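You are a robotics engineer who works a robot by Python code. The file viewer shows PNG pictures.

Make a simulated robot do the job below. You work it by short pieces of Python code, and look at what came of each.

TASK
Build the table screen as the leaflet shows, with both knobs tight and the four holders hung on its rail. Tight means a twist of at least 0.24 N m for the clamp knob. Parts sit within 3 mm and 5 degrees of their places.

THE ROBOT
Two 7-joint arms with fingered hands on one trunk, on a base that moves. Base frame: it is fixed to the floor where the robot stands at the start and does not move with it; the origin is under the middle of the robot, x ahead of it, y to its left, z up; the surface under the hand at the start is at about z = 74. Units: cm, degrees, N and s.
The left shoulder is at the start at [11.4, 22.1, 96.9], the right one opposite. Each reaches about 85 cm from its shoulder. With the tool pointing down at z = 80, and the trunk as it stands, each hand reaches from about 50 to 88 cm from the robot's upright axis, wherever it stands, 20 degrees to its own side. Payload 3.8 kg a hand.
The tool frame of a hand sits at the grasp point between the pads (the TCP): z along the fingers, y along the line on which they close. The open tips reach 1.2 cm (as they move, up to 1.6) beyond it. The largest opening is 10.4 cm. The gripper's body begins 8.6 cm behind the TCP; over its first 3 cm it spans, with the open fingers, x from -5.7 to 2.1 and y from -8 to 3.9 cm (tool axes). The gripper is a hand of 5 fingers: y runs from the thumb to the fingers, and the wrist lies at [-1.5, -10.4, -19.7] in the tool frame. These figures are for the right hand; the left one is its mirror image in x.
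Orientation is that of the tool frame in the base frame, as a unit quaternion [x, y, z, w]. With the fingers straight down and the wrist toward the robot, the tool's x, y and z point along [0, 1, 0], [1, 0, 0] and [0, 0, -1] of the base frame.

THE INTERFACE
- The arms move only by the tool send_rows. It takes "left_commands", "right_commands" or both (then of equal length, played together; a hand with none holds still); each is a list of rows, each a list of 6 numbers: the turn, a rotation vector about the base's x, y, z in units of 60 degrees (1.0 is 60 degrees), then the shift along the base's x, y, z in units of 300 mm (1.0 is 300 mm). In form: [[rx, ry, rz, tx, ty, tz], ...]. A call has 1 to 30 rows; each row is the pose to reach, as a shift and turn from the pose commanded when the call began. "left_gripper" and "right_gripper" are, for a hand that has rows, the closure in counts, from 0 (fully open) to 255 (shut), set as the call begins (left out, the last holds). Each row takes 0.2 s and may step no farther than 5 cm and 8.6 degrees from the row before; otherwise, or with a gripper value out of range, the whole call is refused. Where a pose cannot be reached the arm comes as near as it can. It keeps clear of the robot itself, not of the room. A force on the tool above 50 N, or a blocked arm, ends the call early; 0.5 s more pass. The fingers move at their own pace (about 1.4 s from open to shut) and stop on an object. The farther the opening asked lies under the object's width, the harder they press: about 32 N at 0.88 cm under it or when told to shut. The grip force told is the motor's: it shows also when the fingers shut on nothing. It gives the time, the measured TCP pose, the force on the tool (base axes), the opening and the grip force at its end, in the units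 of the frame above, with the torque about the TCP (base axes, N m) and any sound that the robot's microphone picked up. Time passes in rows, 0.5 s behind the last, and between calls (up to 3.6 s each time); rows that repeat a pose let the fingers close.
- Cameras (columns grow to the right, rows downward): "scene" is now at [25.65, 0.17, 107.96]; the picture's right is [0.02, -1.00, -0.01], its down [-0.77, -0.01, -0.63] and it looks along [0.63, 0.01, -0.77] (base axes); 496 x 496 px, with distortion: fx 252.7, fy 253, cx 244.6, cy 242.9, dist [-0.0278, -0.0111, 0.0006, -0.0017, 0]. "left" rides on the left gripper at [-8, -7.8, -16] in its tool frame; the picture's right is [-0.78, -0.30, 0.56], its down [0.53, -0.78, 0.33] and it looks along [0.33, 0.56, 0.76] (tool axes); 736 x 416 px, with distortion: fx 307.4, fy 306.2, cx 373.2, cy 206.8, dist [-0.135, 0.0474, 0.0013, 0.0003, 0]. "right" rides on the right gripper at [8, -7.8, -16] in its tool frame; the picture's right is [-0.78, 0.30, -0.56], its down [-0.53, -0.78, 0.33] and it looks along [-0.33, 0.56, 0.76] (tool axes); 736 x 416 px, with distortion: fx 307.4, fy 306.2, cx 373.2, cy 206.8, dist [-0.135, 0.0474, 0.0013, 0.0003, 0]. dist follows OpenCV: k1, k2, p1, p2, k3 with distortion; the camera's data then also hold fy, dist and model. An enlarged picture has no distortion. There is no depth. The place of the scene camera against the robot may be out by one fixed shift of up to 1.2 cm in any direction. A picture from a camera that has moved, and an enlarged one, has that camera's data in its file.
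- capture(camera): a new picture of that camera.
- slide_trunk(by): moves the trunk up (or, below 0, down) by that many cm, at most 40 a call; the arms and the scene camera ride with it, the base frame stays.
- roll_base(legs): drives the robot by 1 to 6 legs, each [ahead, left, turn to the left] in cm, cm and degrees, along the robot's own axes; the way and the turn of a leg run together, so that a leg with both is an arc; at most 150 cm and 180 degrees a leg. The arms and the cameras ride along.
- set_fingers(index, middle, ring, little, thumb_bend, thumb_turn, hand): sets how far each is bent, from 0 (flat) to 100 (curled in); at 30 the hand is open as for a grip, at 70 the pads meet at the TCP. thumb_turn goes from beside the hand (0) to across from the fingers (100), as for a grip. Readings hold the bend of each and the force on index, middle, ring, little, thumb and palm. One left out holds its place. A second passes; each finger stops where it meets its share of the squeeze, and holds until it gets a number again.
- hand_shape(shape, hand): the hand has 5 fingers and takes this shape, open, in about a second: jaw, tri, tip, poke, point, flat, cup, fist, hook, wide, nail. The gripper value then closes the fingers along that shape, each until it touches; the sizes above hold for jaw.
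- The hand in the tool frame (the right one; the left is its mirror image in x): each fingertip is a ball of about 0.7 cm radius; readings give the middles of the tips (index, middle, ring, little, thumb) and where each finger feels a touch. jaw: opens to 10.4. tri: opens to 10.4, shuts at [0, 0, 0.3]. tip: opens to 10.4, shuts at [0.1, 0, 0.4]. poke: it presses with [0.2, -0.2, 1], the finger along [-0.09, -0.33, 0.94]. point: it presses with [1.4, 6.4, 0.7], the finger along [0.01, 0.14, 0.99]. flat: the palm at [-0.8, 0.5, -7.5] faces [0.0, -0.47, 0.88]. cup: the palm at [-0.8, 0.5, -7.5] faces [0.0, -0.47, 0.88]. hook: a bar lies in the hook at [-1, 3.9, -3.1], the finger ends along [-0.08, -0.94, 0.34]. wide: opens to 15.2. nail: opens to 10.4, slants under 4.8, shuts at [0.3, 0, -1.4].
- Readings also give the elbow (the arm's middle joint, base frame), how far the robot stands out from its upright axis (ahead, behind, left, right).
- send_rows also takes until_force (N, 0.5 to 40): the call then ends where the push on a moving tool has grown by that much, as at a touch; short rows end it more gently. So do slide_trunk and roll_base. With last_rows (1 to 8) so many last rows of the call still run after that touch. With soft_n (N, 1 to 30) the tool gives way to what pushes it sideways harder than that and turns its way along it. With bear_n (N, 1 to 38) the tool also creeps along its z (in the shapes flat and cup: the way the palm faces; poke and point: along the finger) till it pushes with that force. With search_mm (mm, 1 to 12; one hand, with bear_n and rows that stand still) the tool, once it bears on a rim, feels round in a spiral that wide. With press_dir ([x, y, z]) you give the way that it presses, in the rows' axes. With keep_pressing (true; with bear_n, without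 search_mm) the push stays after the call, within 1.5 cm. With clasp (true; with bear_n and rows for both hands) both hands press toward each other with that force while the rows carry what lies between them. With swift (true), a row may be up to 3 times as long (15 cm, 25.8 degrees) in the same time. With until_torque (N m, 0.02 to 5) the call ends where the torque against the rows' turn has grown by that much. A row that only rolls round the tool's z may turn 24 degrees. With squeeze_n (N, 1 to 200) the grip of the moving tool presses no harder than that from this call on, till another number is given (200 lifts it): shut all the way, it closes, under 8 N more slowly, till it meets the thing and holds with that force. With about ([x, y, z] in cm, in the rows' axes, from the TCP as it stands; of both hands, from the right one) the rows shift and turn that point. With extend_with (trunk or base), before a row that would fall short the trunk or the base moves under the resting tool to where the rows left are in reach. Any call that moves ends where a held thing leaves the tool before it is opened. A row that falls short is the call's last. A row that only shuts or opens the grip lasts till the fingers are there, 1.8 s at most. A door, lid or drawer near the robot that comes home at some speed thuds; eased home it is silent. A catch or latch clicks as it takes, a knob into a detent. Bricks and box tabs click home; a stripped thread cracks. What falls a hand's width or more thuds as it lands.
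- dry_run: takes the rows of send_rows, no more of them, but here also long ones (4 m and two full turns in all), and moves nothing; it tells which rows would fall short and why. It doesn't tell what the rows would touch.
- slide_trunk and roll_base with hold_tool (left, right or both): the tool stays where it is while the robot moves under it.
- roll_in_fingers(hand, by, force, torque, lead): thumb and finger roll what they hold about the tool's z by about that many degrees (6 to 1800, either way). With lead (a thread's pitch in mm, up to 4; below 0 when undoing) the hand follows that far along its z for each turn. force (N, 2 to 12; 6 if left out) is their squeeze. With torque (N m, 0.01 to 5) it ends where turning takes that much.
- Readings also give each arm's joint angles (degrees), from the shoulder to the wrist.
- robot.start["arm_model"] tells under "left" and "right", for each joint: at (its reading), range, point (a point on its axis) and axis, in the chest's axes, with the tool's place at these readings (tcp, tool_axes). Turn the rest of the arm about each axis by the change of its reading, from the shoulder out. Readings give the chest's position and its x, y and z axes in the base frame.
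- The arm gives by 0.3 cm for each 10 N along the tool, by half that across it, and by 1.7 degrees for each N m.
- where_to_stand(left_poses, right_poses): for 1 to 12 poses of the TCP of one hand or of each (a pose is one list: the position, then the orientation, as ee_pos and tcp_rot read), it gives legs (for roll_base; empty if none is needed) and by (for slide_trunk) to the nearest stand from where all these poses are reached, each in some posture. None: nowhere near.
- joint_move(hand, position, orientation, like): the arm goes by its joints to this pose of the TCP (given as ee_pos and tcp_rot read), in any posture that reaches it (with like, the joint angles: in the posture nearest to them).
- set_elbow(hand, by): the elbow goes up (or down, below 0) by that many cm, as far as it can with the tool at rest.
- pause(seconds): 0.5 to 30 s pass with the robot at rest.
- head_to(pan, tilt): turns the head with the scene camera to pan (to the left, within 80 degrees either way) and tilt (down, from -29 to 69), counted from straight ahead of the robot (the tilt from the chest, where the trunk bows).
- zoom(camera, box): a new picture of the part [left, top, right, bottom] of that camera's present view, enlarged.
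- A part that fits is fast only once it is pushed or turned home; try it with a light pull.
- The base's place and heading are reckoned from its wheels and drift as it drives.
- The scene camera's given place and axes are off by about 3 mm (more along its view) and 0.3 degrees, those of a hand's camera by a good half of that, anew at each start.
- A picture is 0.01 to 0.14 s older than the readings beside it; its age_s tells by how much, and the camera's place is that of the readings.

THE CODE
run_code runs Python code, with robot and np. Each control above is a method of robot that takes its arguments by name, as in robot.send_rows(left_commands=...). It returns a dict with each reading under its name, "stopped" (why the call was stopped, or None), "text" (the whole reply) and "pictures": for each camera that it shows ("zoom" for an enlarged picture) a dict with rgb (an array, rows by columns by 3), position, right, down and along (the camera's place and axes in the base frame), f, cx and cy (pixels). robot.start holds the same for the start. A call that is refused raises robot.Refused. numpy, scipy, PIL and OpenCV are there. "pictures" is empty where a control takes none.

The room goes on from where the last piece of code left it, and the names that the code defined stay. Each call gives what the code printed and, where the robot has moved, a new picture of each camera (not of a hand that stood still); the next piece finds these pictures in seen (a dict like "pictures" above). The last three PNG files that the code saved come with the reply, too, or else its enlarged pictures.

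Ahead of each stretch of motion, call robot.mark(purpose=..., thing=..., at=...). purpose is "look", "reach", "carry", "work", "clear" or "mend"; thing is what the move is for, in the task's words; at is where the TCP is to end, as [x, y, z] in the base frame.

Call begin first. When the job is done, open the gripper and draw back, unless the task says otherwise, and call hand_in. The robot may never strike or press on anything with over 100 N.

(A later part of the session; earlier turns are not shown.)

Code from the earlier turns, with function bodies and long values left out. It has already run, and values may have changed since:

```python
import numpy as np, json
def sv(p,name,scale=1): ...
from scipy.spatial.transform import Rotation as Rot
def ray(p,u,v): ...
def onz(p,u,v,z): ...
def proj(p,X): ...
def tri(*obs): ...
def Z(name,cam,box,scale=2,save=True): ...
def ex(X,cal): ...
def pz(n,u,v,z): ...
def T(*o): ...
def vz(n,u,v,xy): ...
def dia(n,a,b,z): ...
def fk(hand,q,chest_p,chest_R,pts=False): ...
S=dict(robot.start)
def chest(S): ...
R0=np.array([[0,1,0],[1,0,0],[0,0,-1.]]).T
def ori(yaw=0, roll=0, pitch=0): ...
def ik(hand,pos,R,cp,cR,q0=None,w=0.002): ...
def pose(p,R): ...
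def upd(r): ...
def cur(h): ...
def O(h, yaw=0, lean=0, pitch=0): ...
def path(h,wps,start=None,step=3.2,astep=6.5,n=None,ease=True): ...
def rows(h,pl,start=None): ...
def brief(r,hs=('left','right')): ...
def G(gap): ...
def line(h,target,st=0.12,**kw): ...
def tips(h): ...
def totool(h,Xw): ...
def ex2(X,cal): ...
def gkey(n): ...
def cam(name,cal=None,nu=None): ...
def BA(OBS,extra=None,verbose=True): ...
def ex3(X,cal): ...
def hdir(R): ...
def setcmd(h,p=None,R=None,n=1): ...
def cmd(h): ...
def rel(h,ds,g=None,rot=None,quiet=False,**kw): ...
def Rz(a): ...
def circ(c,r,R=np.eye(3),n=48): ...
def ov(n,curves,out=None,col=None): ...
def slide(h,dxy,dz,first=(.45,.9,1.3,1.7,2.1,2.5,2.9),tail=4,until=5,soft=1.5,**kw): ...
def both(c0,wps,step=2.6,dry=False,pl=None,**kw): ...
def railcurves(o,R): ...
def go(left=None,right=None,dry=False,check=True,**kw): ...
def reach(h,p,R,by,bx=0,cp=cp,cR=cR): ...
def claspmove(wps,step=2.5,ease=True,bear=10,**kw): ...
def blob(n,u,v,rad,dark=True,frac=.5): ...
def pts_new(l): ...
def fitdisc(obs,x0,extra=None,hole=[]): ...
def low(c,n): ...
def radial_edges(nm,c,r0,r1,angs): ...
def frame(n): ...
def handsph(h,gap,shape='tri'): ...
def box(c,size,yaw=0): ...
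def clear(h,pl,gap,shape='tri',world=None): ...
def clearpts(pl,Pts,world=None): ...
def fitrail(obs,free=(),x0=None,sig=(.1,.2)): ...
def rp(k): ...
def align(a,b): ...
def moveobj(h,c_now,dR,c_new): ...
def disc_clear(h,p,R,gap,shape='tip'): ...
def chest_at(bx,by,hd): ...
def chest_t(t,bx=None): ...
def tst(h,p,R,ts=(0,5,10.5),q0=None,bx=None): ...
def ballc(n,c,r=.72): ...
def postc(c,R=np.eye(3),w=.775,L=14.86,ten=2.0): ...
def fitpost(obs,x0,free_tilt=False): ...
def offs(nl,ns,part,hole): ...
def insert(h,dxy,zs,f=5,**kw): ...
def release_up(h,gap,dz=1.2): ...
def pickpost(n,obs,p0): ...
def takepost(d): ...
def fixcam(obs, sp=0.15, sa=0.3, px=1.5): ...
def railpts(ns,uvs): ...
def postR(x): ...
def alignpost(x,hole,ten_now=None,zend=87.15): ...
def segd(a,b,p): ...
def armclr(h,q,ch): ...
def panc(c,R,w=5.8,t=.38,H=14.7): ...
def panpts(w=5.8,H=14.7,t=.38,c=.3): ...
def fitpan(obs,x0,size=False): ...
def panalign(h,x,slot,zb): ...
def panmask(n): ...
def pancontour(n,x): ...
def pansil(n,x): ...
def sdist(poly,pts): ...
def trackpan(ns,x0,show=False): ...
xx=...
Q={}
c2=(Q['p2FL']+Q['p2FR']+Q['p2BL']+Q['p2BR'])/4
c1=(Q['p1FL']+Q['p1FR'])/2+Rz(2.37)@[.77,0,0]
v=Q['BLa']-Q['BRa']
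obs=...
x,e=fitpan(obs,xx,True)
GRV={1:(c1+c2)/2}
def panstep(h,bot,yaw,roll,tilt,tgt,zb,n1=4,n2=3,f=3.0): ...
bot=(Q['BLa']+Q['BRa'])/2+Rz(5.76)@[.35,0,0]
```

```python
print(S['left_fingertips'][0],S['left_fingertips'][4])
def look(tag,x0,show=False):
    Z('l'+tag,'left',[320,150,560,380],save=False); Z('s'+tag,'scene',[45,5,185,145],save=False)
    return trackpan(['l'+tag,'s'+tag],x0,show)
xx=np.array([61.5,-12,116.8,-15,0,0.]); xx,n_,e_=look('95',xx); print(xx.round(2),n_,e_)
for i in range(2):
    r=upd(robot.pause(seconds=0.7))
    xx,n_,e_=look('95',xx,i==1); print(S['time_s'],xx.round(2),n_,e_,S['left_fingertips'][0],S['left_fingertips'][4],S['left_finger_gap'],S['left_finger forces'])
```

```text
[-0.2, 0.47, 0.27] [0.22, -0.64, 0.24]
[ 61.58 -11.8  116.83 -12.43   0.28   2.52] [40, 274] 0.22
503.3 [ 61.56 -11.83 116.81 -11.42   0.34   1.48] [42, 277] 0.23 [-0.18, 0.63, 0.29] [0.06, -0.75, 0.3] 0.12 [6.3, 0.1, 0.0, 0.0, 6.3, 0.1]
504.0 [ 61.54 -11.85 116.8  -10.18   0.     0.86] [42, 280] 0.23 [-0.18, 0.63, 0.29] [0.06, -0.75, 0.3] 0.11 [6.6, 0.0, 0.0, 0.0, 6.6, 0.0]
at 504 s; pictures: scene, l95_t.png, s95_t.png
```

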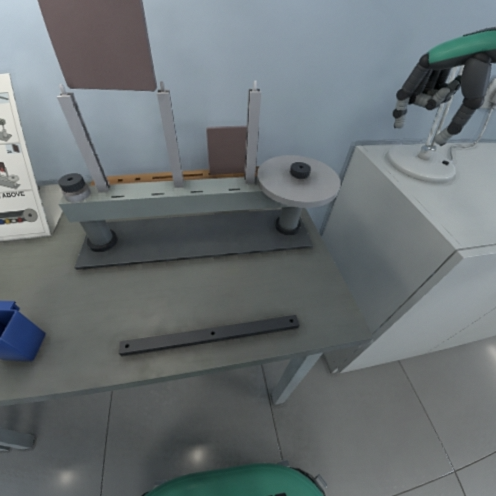

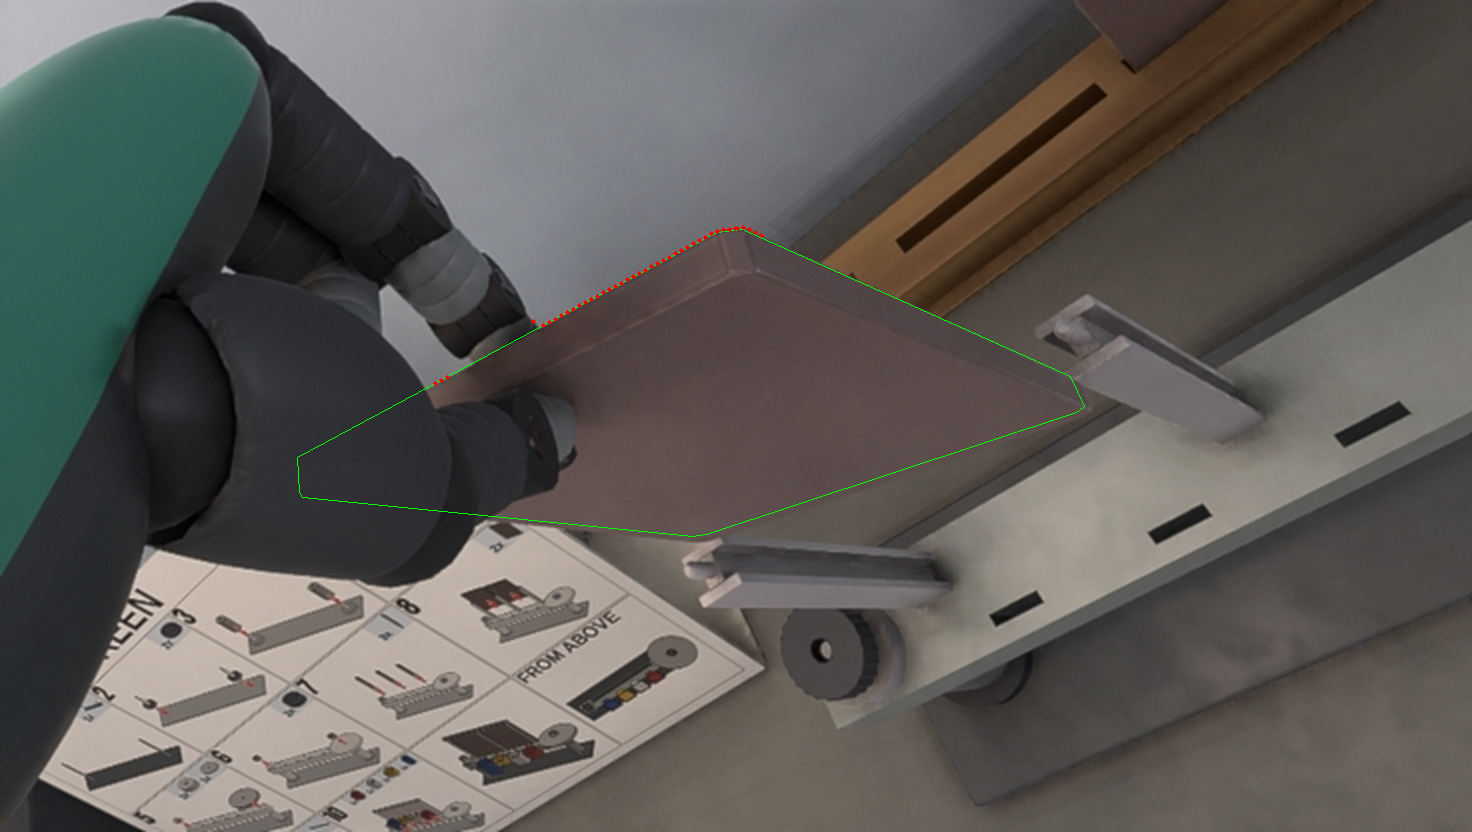

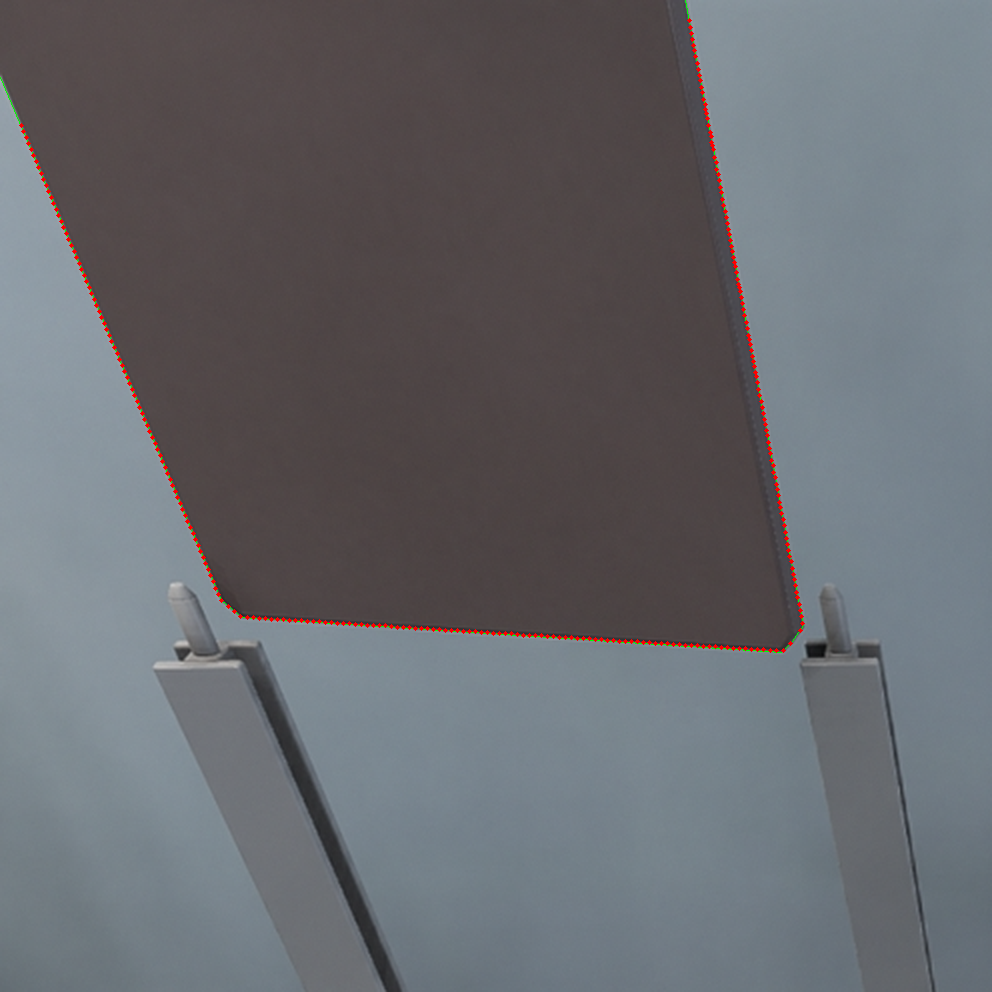

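```python
setcmd('left')
n=5; rv=np.array([0,0,8.0])
r=rel('left',[[0,0,0]]*n+[[0,0,0]]*3,rot=[rv*(i+1)/n for i in range(n)]+[rv]*3,squeeze_n=5)
xx[3]+=8
xx,n_,e_=look('96',xx,True); print(S['time_s'],xx.round(2),n_,e_,S['left_fingertips'][0],S['left_fingertips'][4],S['left_finger_gap'],S['left_finger forces'])
print(Rot.from_matrix(cur('left')[1]@R0.T).as_euler('zyx',degrees=True))
```

```text
t 505.6 stopped: None
  left [61.5, -12.06, 115.98] F [0.4, -0.3, -0.6] M [-0.01, 0.02, 0.0] gap 0.35 gf 5.3 ff [3.4, 0.1, 0.0, 0.0, 3.4, 0.0]
   > left_mean force: [0.02, 0.26, -0.73]
   > left_touch: [[-0.19, 0.44, 0.29], -, -, -, [-0.11, -0.43, 0.2]]
   > right_mean force: [-0.01, 0.11, 0.13]
   > left joints allow a turn about the tool's z of: [80.0, -60.0]
505.6 [ 61.6  -11.94 116.79   8.33  -0.64   2.63] [42, 255] 0.18 [-0.18, 0.63, 0.29] [-0.05, -0.65, 0.2] 0.35 [3.4, 0.1, 0.0, 0.0, 3.4, 0.0]
[ 8.117 -1.305 11.481]
at 506 s; pictures: scene, left, l96_t.png, s96_t.png
```

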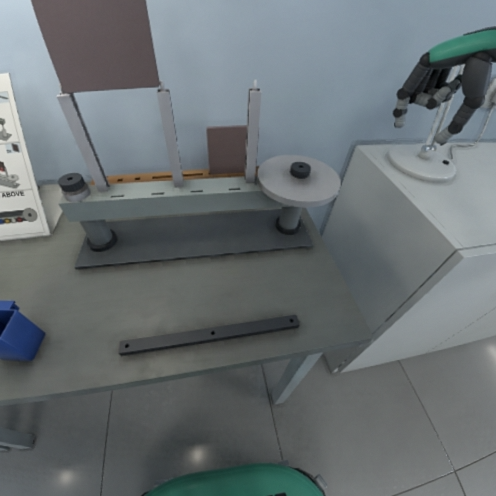

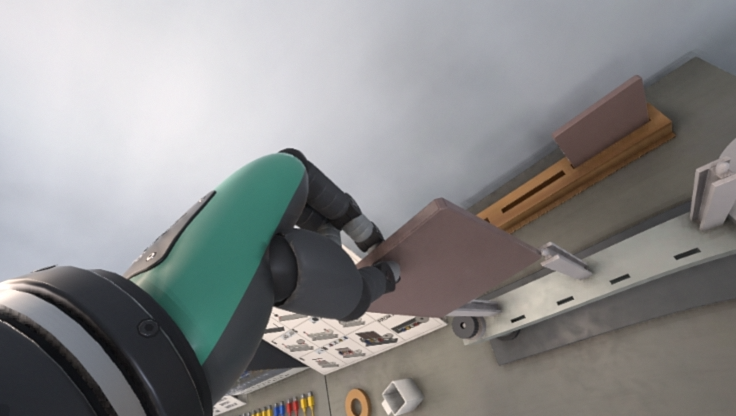

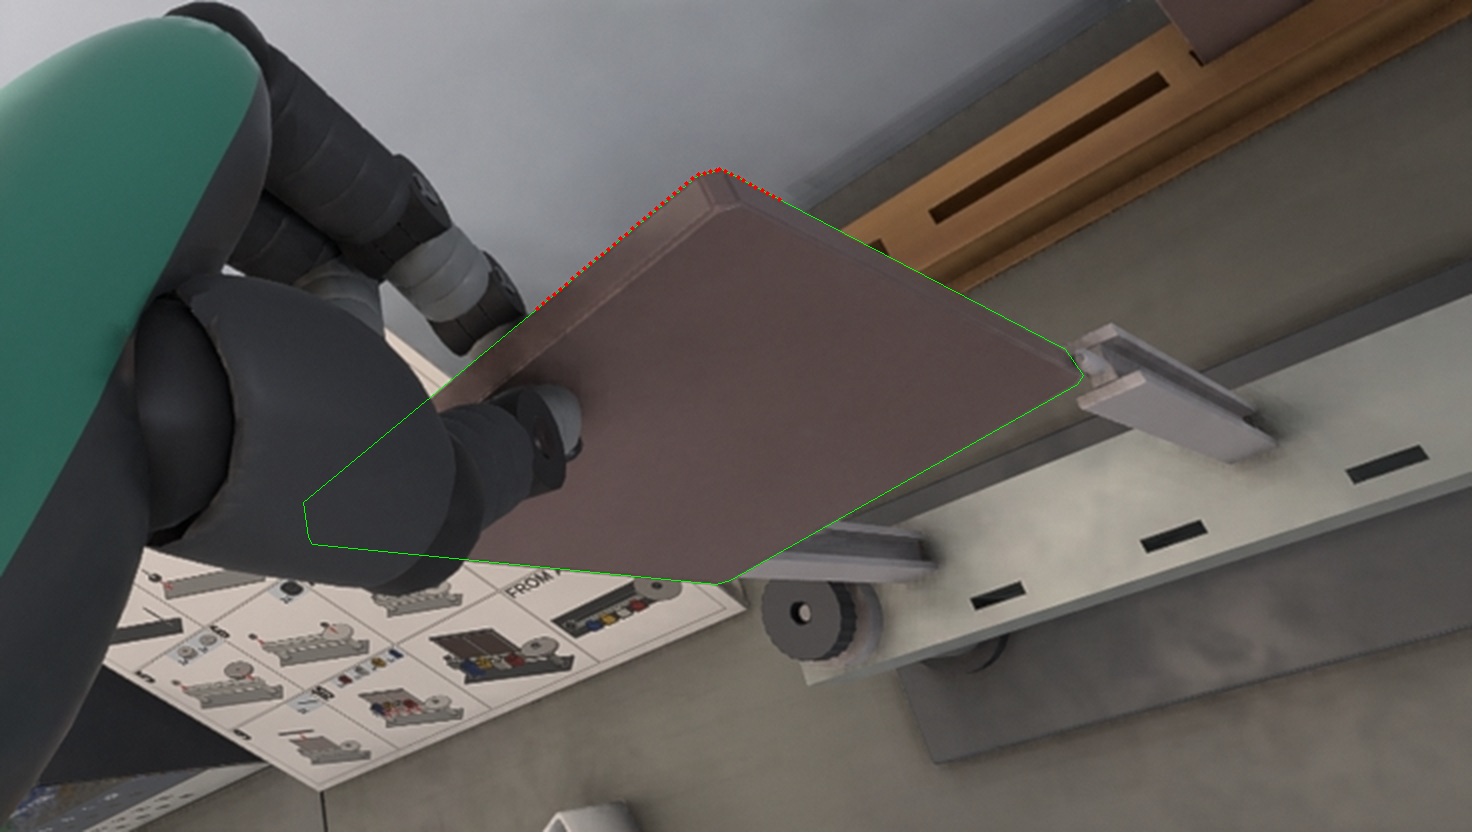

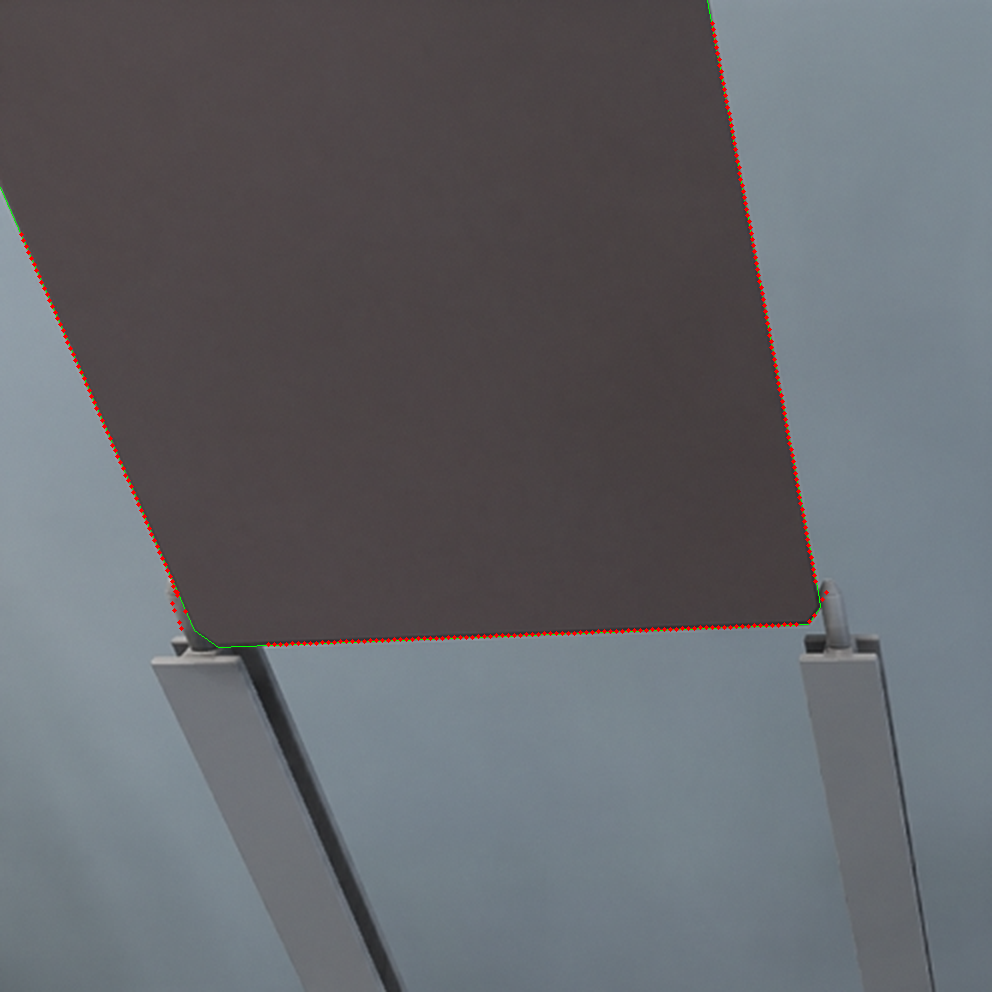

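```python
Z('l97','left',[435,215,575,335]); Z('s97a','scene',[45,60,100,115]); Z('s97b','scene',[130,55,185,110])
```

```text
at 506 s; pictures: l97.png, s97a.png, s97b.png
```

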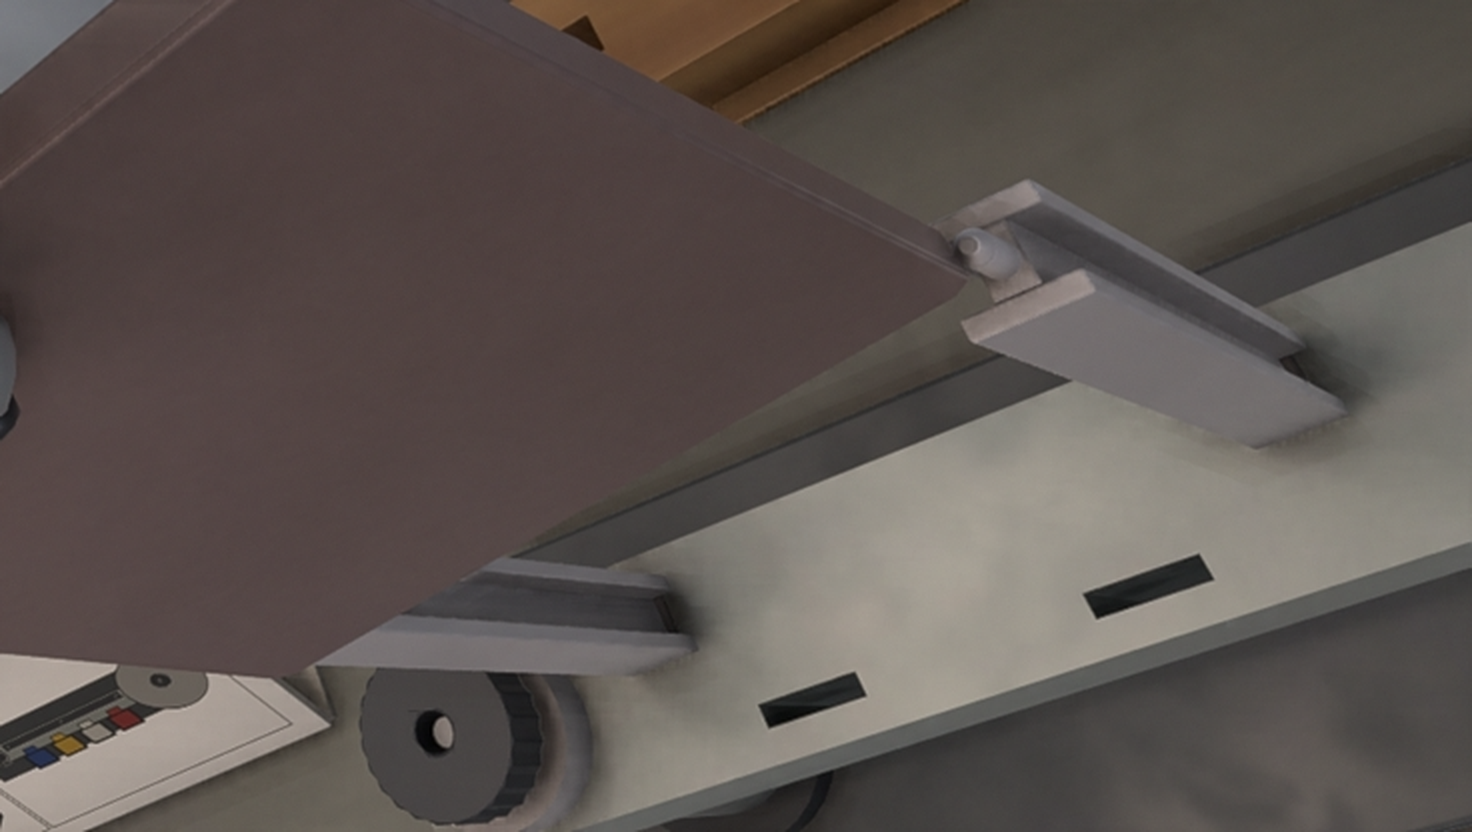

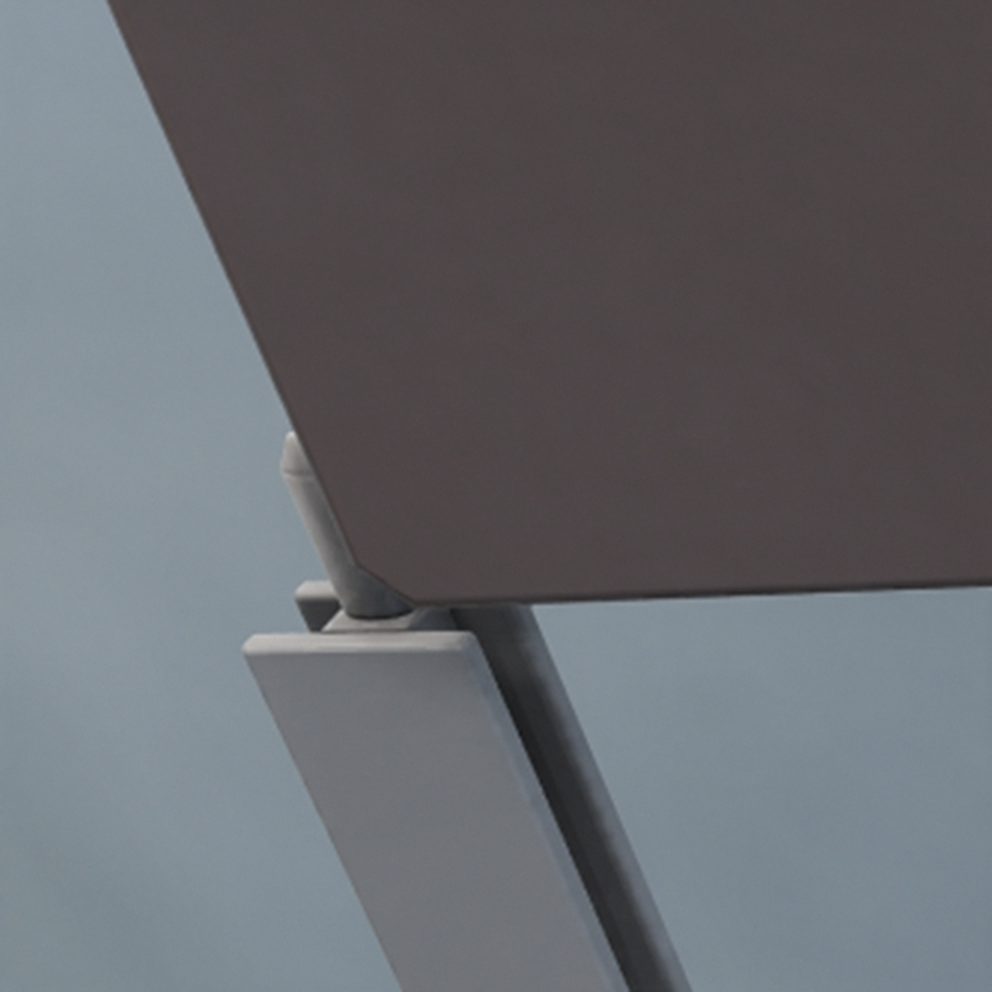

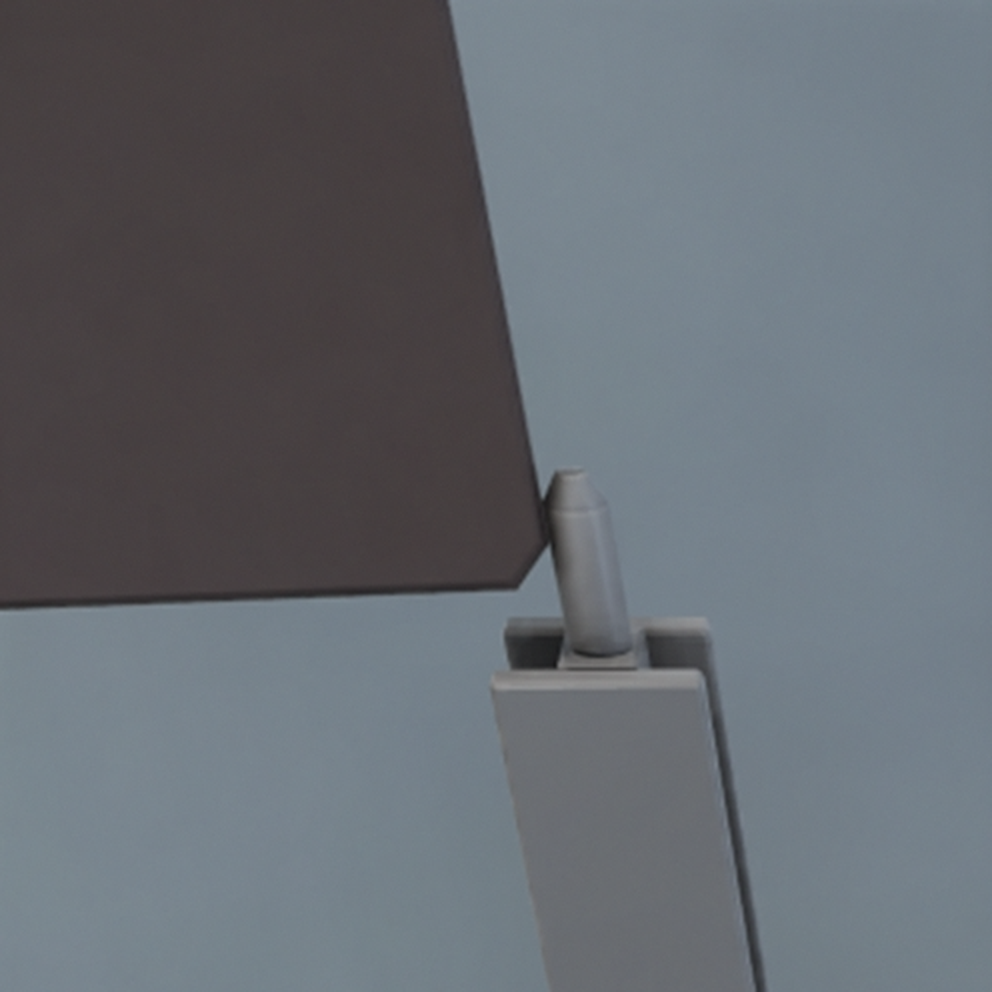

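```python
def tq(nl,items):
    Q={}
    for k,a,s,b in items: Q[k],e=T((nl,)+a,(s,)+b); print(k,Q[k].round(2),e)
    return Q
Q=tq('l97',(('p2FL',(975,342),'s97b',(491,688)),('p2FR',(1098,290),'s97b',(701,687)),('p2BR',(1027,180),'s97b',(707,620)),('BRb',(970,276),'s97b',(548,542)),('BRa',(955,294),'s97b',(517,589)),('BLb',(282,676),'s97a',(357,562)),('BLa',(302,672),'s97a',(416,605))))
def pangeo(Q):
    v=Q['BLb']-Q['BRb']+Q['BLa']-Q['BRa']; yaw=np.degrees(np.arctan2(-v[0],v[1])); roll=np.degrees(np.arcsin(v[2]/np.linalg.norm(v)))
    bot=(Q['BLa']+Q['BRa']+Q['BLb']+Q['BRb'])/4+Rz(yaw)@[.34,0,-.14]; print('yaw',round(yaw,2),'roll',round(roll,2),'bot',bot.round(2)); return bot,yaw,roll
bot,yaw,roll=pangeo(Q); c2n=(Q['p2FL']+Q['p2BR'])/2; print(c2n,c2)
tgt=GRV[1]+(c2n-c2)
r=panstep('left',bot,yaw,roll,2.0,tgt,101.95,n1=5)
Z('l98','left',[435,215,575,335]); Z('s98a','scene',[45,60,100,115]); Z('s98b','scene',[130,55,185,110])
```

```text
p2FL [ 60.88 -17.42 101.55] [0.0, 0.0]
p2FR [ 60.95 -18.98 101.55] [0.01, 0.01]
p2BR [ 62.51 -18.88 101.56] [0.02, 0.02]
BRb [ 61.46 -17.93 102.38] [0.02, 0.02]
BRa [ 61.39 -17.63 102.08] [0.04, 0.04]
BLb [ 59.67  -6.48 102.35] [0.04, 0.04]
BLa [ 59.69  -6.71 102.07] [0.0, 0.0]
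yaw 8.87 roll -0.1 bot [ 60.89 -12.13 102.08]
[ 61.697 -18.152 101.552] [ 61.678 -18.209 101.569]
d [ 0.06  0.16 -0.12] rot [-0.01 -2.   -6.44]
t 507.0 stopped: None
  left [61.61, -11.79, 115.77] F [0.4, 0.3, -0.8] M [0.02, 0.01, 0.02] gap 0.35 gf 5.3 ff [3.2, 0.0, 0.0, 0.0, 3.1, 0.0]
   > left_touch: [[-0.19, 0.46, 0.38], -, -, -, [-0.07, -0.39, 0.22]]
   > left joints allow a turn about the tool's z of: [80.0, -70.0]
at 507 s; pictures: scene, left, l98.png, s98a.png, s98b.png
```

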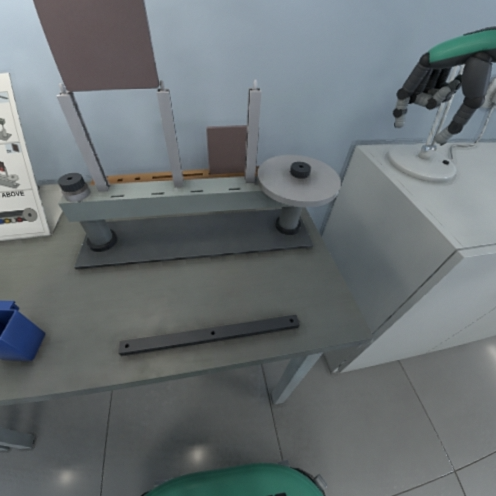

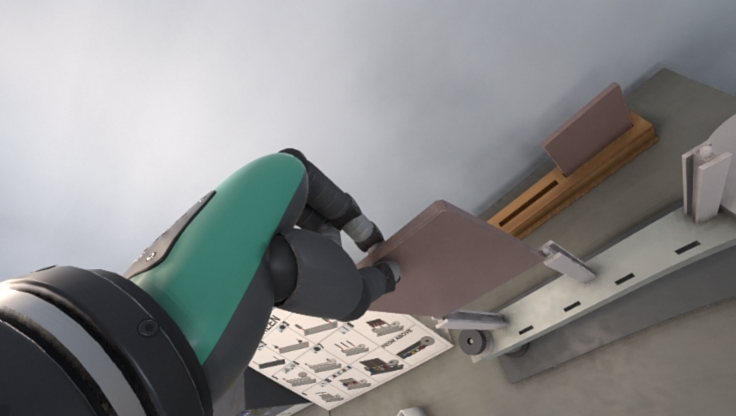

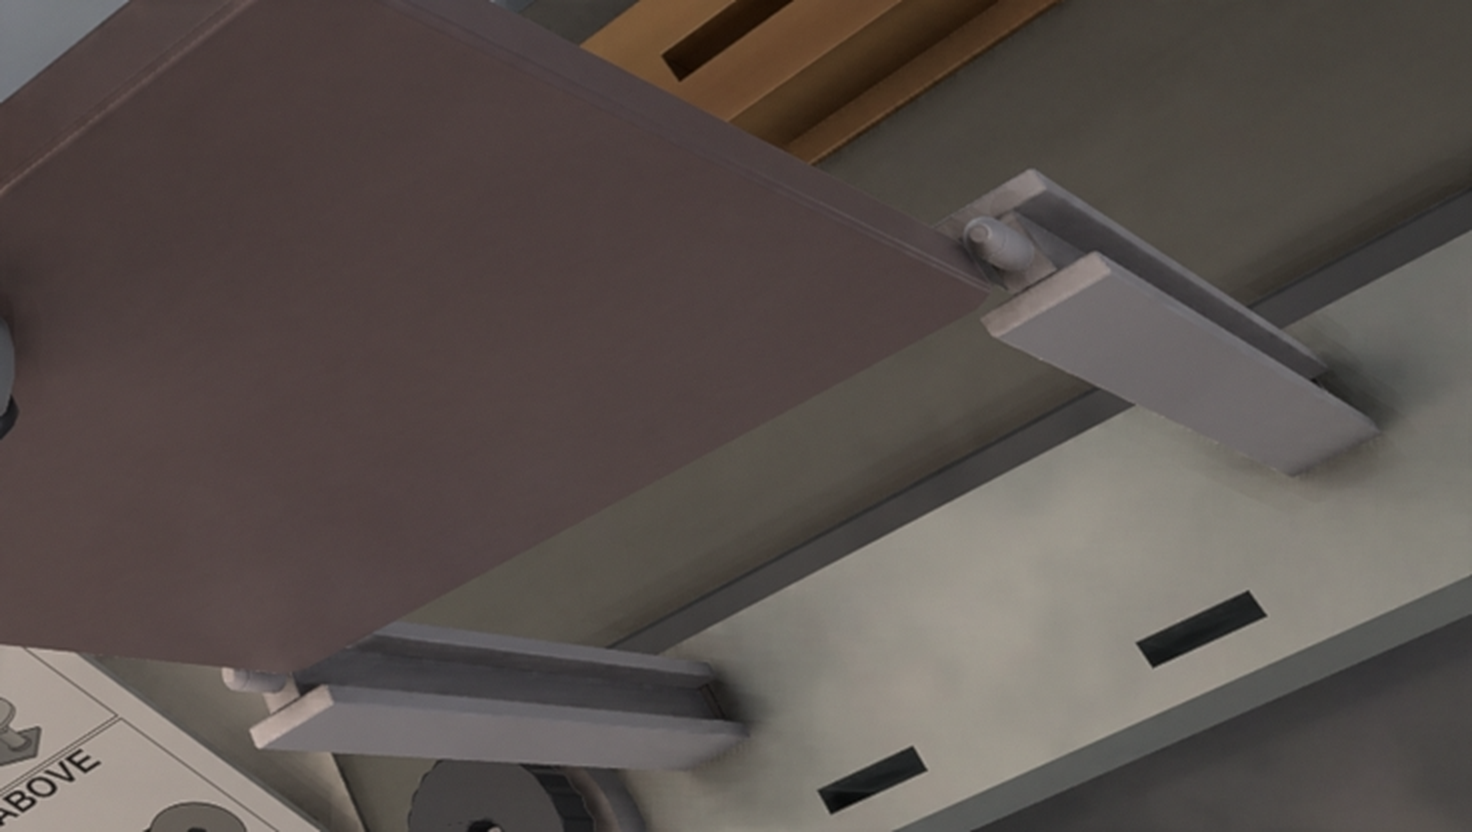

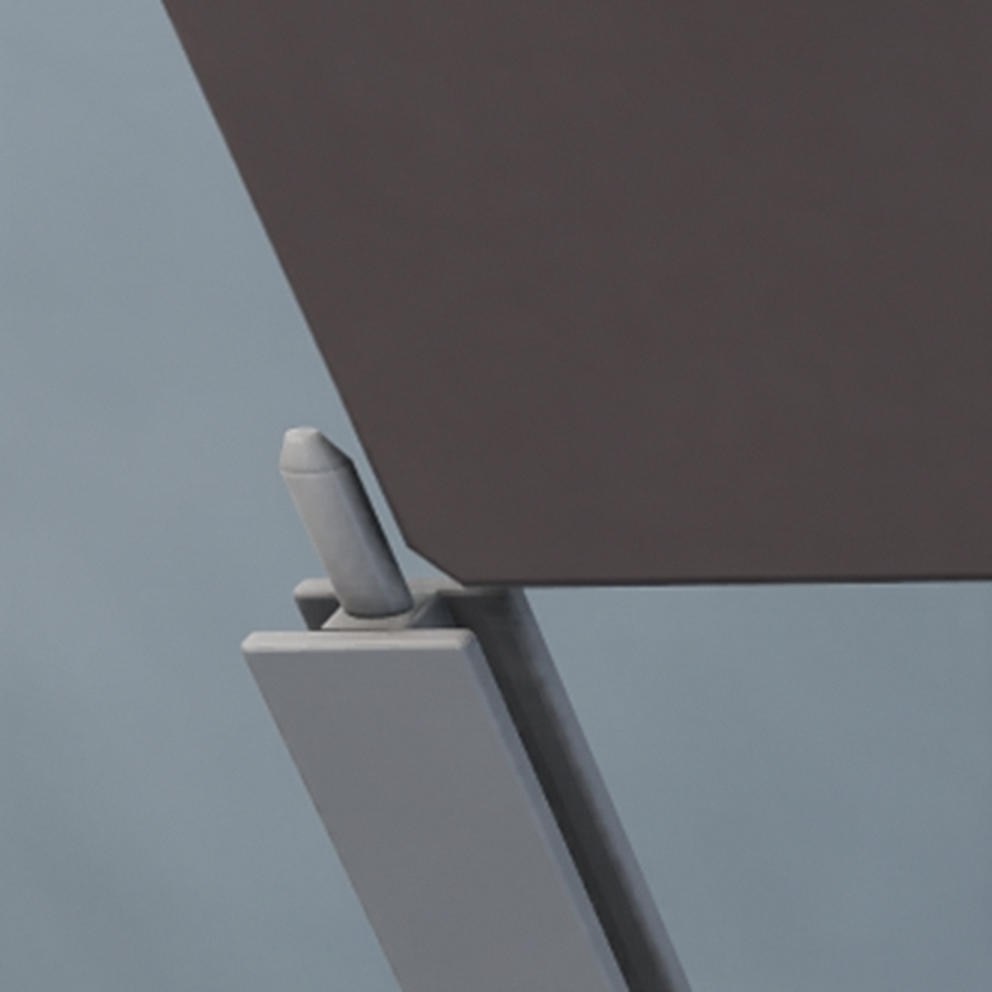

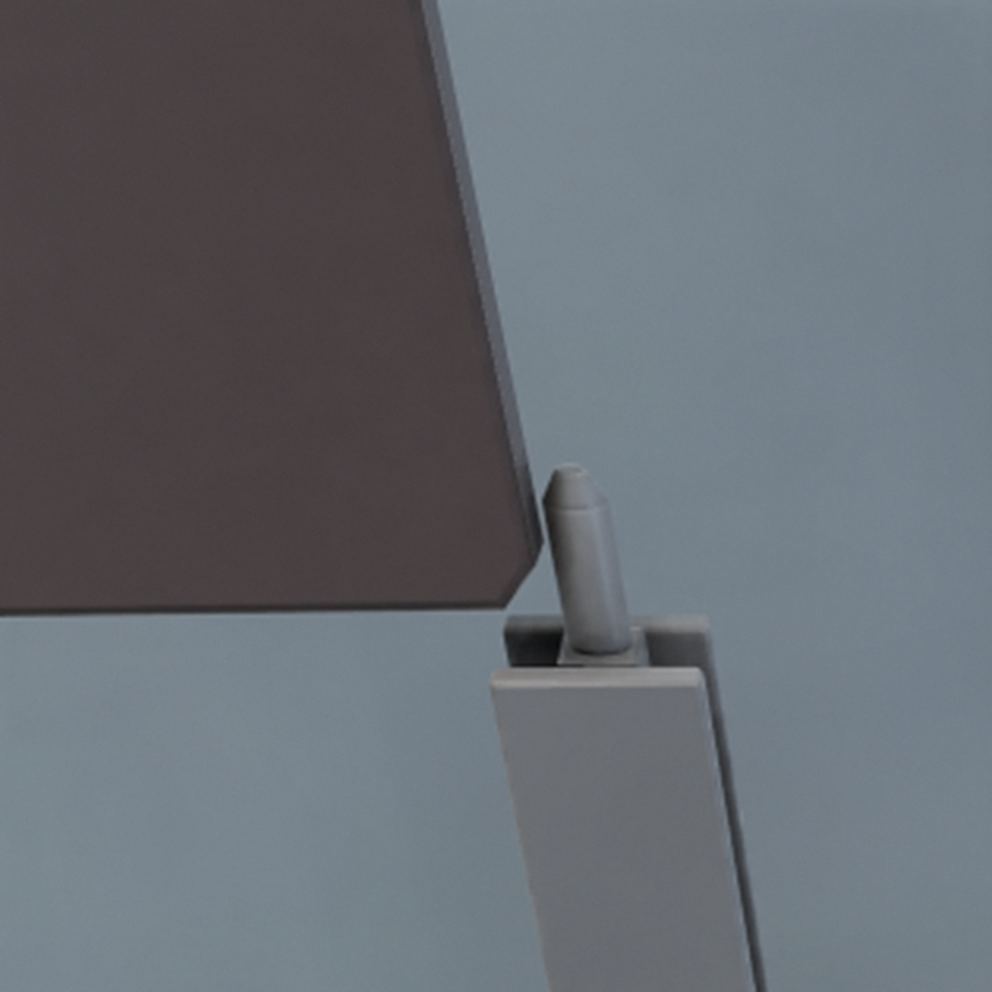

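```python
Q=tq('l98',(('p2FL',(996,338),'s98b',(491,686)),('p2FR',(1113,271),'s98b',(701,685)),('p2BR',(1032,168),'s98b',(707,617)),('p1FL',(259,749),'s98a',(242,652)),('p1FR',(335,704),'s98a',(465,650)),('BRb',(990,290),'s98b',(534,562)),('BRa',(976,306),'s98b',(505,608)),('BLb',(279,673),'s98a',(408,545)),('BLa',(299,668),'s98a',(467,588))))
bot,yaw,roll=pangeo(Q)
c2n=(Q['p2FL']+Q['p2FR'])/2+Rz(2.4)@[.77,0,0]; c1n=(Q['p1FL']+Q['p1FR'])/2+Rz(2.4)@[.77,0,0]; tgt=(c1n+c2n)/2; print(tgt,tgt-bot)
dxy=(tgt-bot)[:2]; dy=2.43-yaw
if np.abs(dxy).max()<.3 and abs(dy)<2.5:
    zs=[.03,.1,.25,.4,.55,.7,.9,1.15,1.5,2.0]
    r=rel('left',[[*(dxy*min(1,(i+1)/2)),-z] for i,z in enumerate(zs)],rot=[[0,0,dy*min(1,(i+1)/2)] for i in range(len(zs))],until_force=2.6)
    Z('l99','left',[415,195,595,345]); Z('s99','scene',[45,30,185,170])
```

```text
p2FL [ 60.79 -17.5  101.58] [0.06, 0.06]
p2FR [ 60.88 -19.07 101.57] [0.06, 0.06]
p2BR [ 62.43 -18.98 101.59] [0.06, 0.06]
p1FL [ 60.24  -5.08 101.56] [0.04, 0.04]
p1FR [ 60.34  -6.64 101.56] [0.04, 0.04]
BRb [ 61.11 -17.92 102.33] [0.03, 0.03]
BRa [ 61.11 -17.63 102.02] [0.02, 0.02]
BLb [ 60.96  -6.25 102.1 ] [0.02, 0.02]
BLa [ 60.98  -6.49 101.82] [0.02, 0.02]
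yaw 0.72 roll -1.07 bot [ 61.38 -12.07 101.93]
[ 61.331 -12.041 101.567] [-0.048  0.025 -0.361]
t 509.0 stopped: stopped in row 7 (left hand): the force on the tool changed by as much as was asked; the commanded pose now lies on the row's line, as far along as the tool got
  left [61.49, -11.77, 115.29] F [-0.5, 0.6, 0.2] M [-0.03, 0.0, 0.0] gap 0.36 gf 4.7 ff [3.4, 0.1, 0.0, 0.1, 3.4, 0.1]
   > left_touch: [[-0.22, 0.37, 0.29], -, -, -, [-0.12, -0.31, 0.24]]
   > left joints allow a turn about the tool's z of: [80.0, -70.0]
   > stopped in row 7 (left hand): the force on the tool changed by as much as was asked; the commanded pose now lies on the row's line, as far along as the tool got
at 509 s; pictures: scene, left, l99.png, s99.png
```

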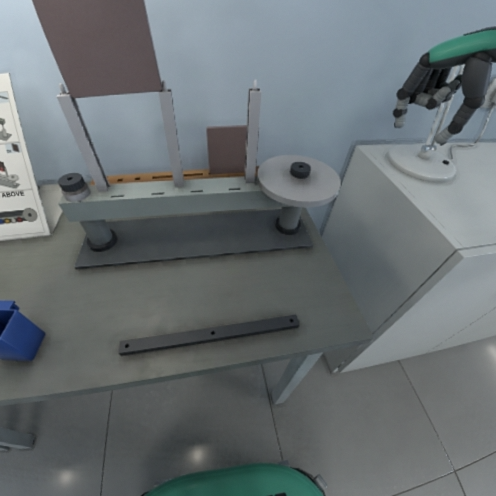

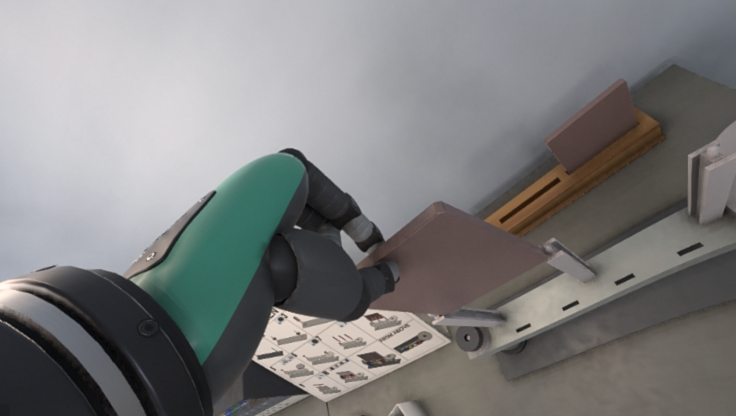

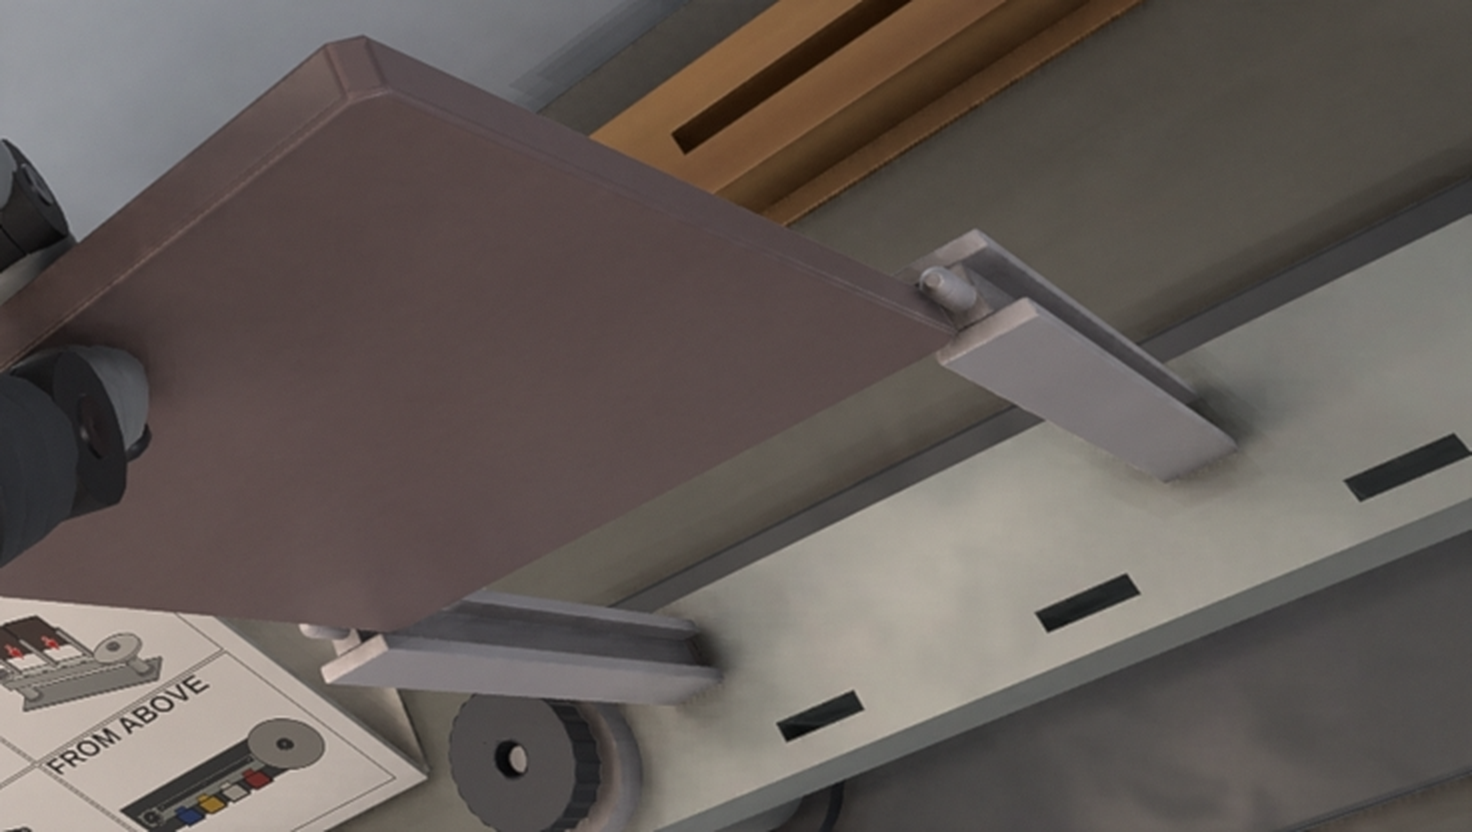

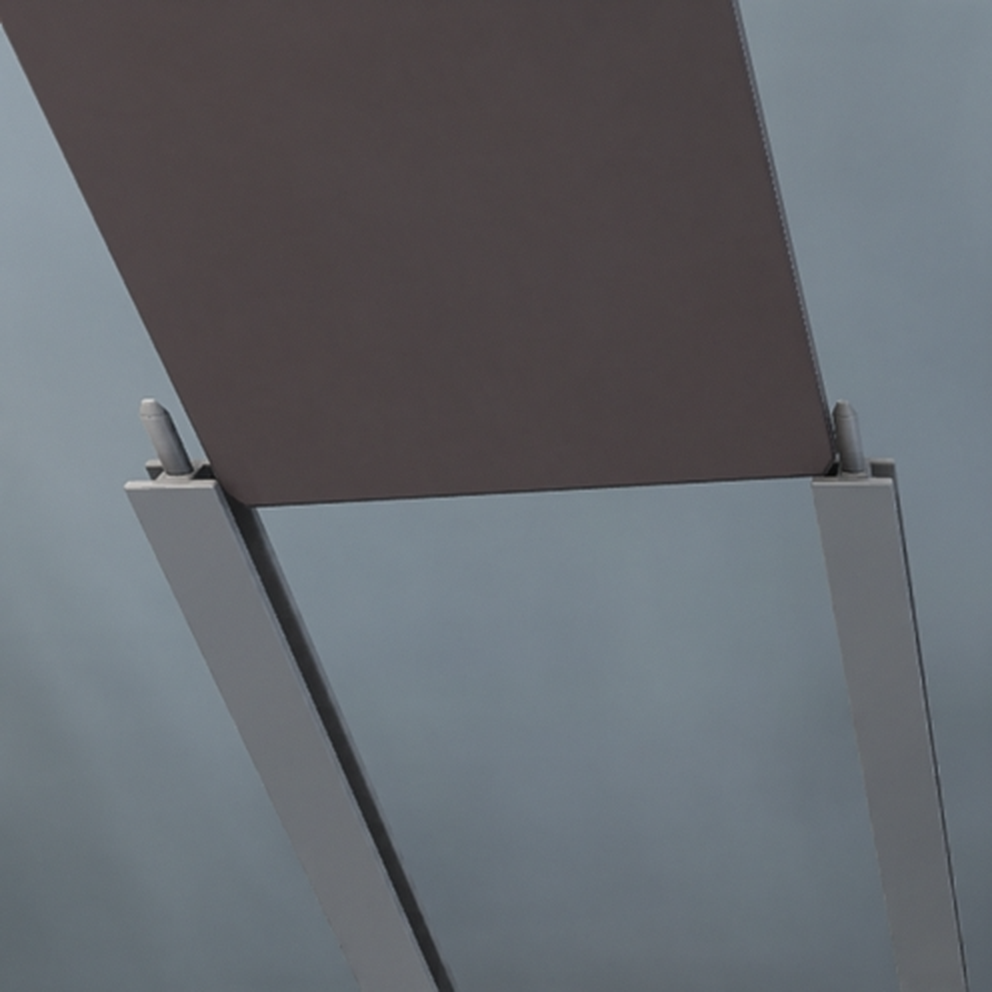

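```python
Z('l100','left',[515,225,585,275]); Z('s100a','scene',[45,65,100,120]); Z('s100b','scene',[145,72,185,112])
```

```text
at 509 s; pictures: l100.png, s100a.png, s100b.png
```

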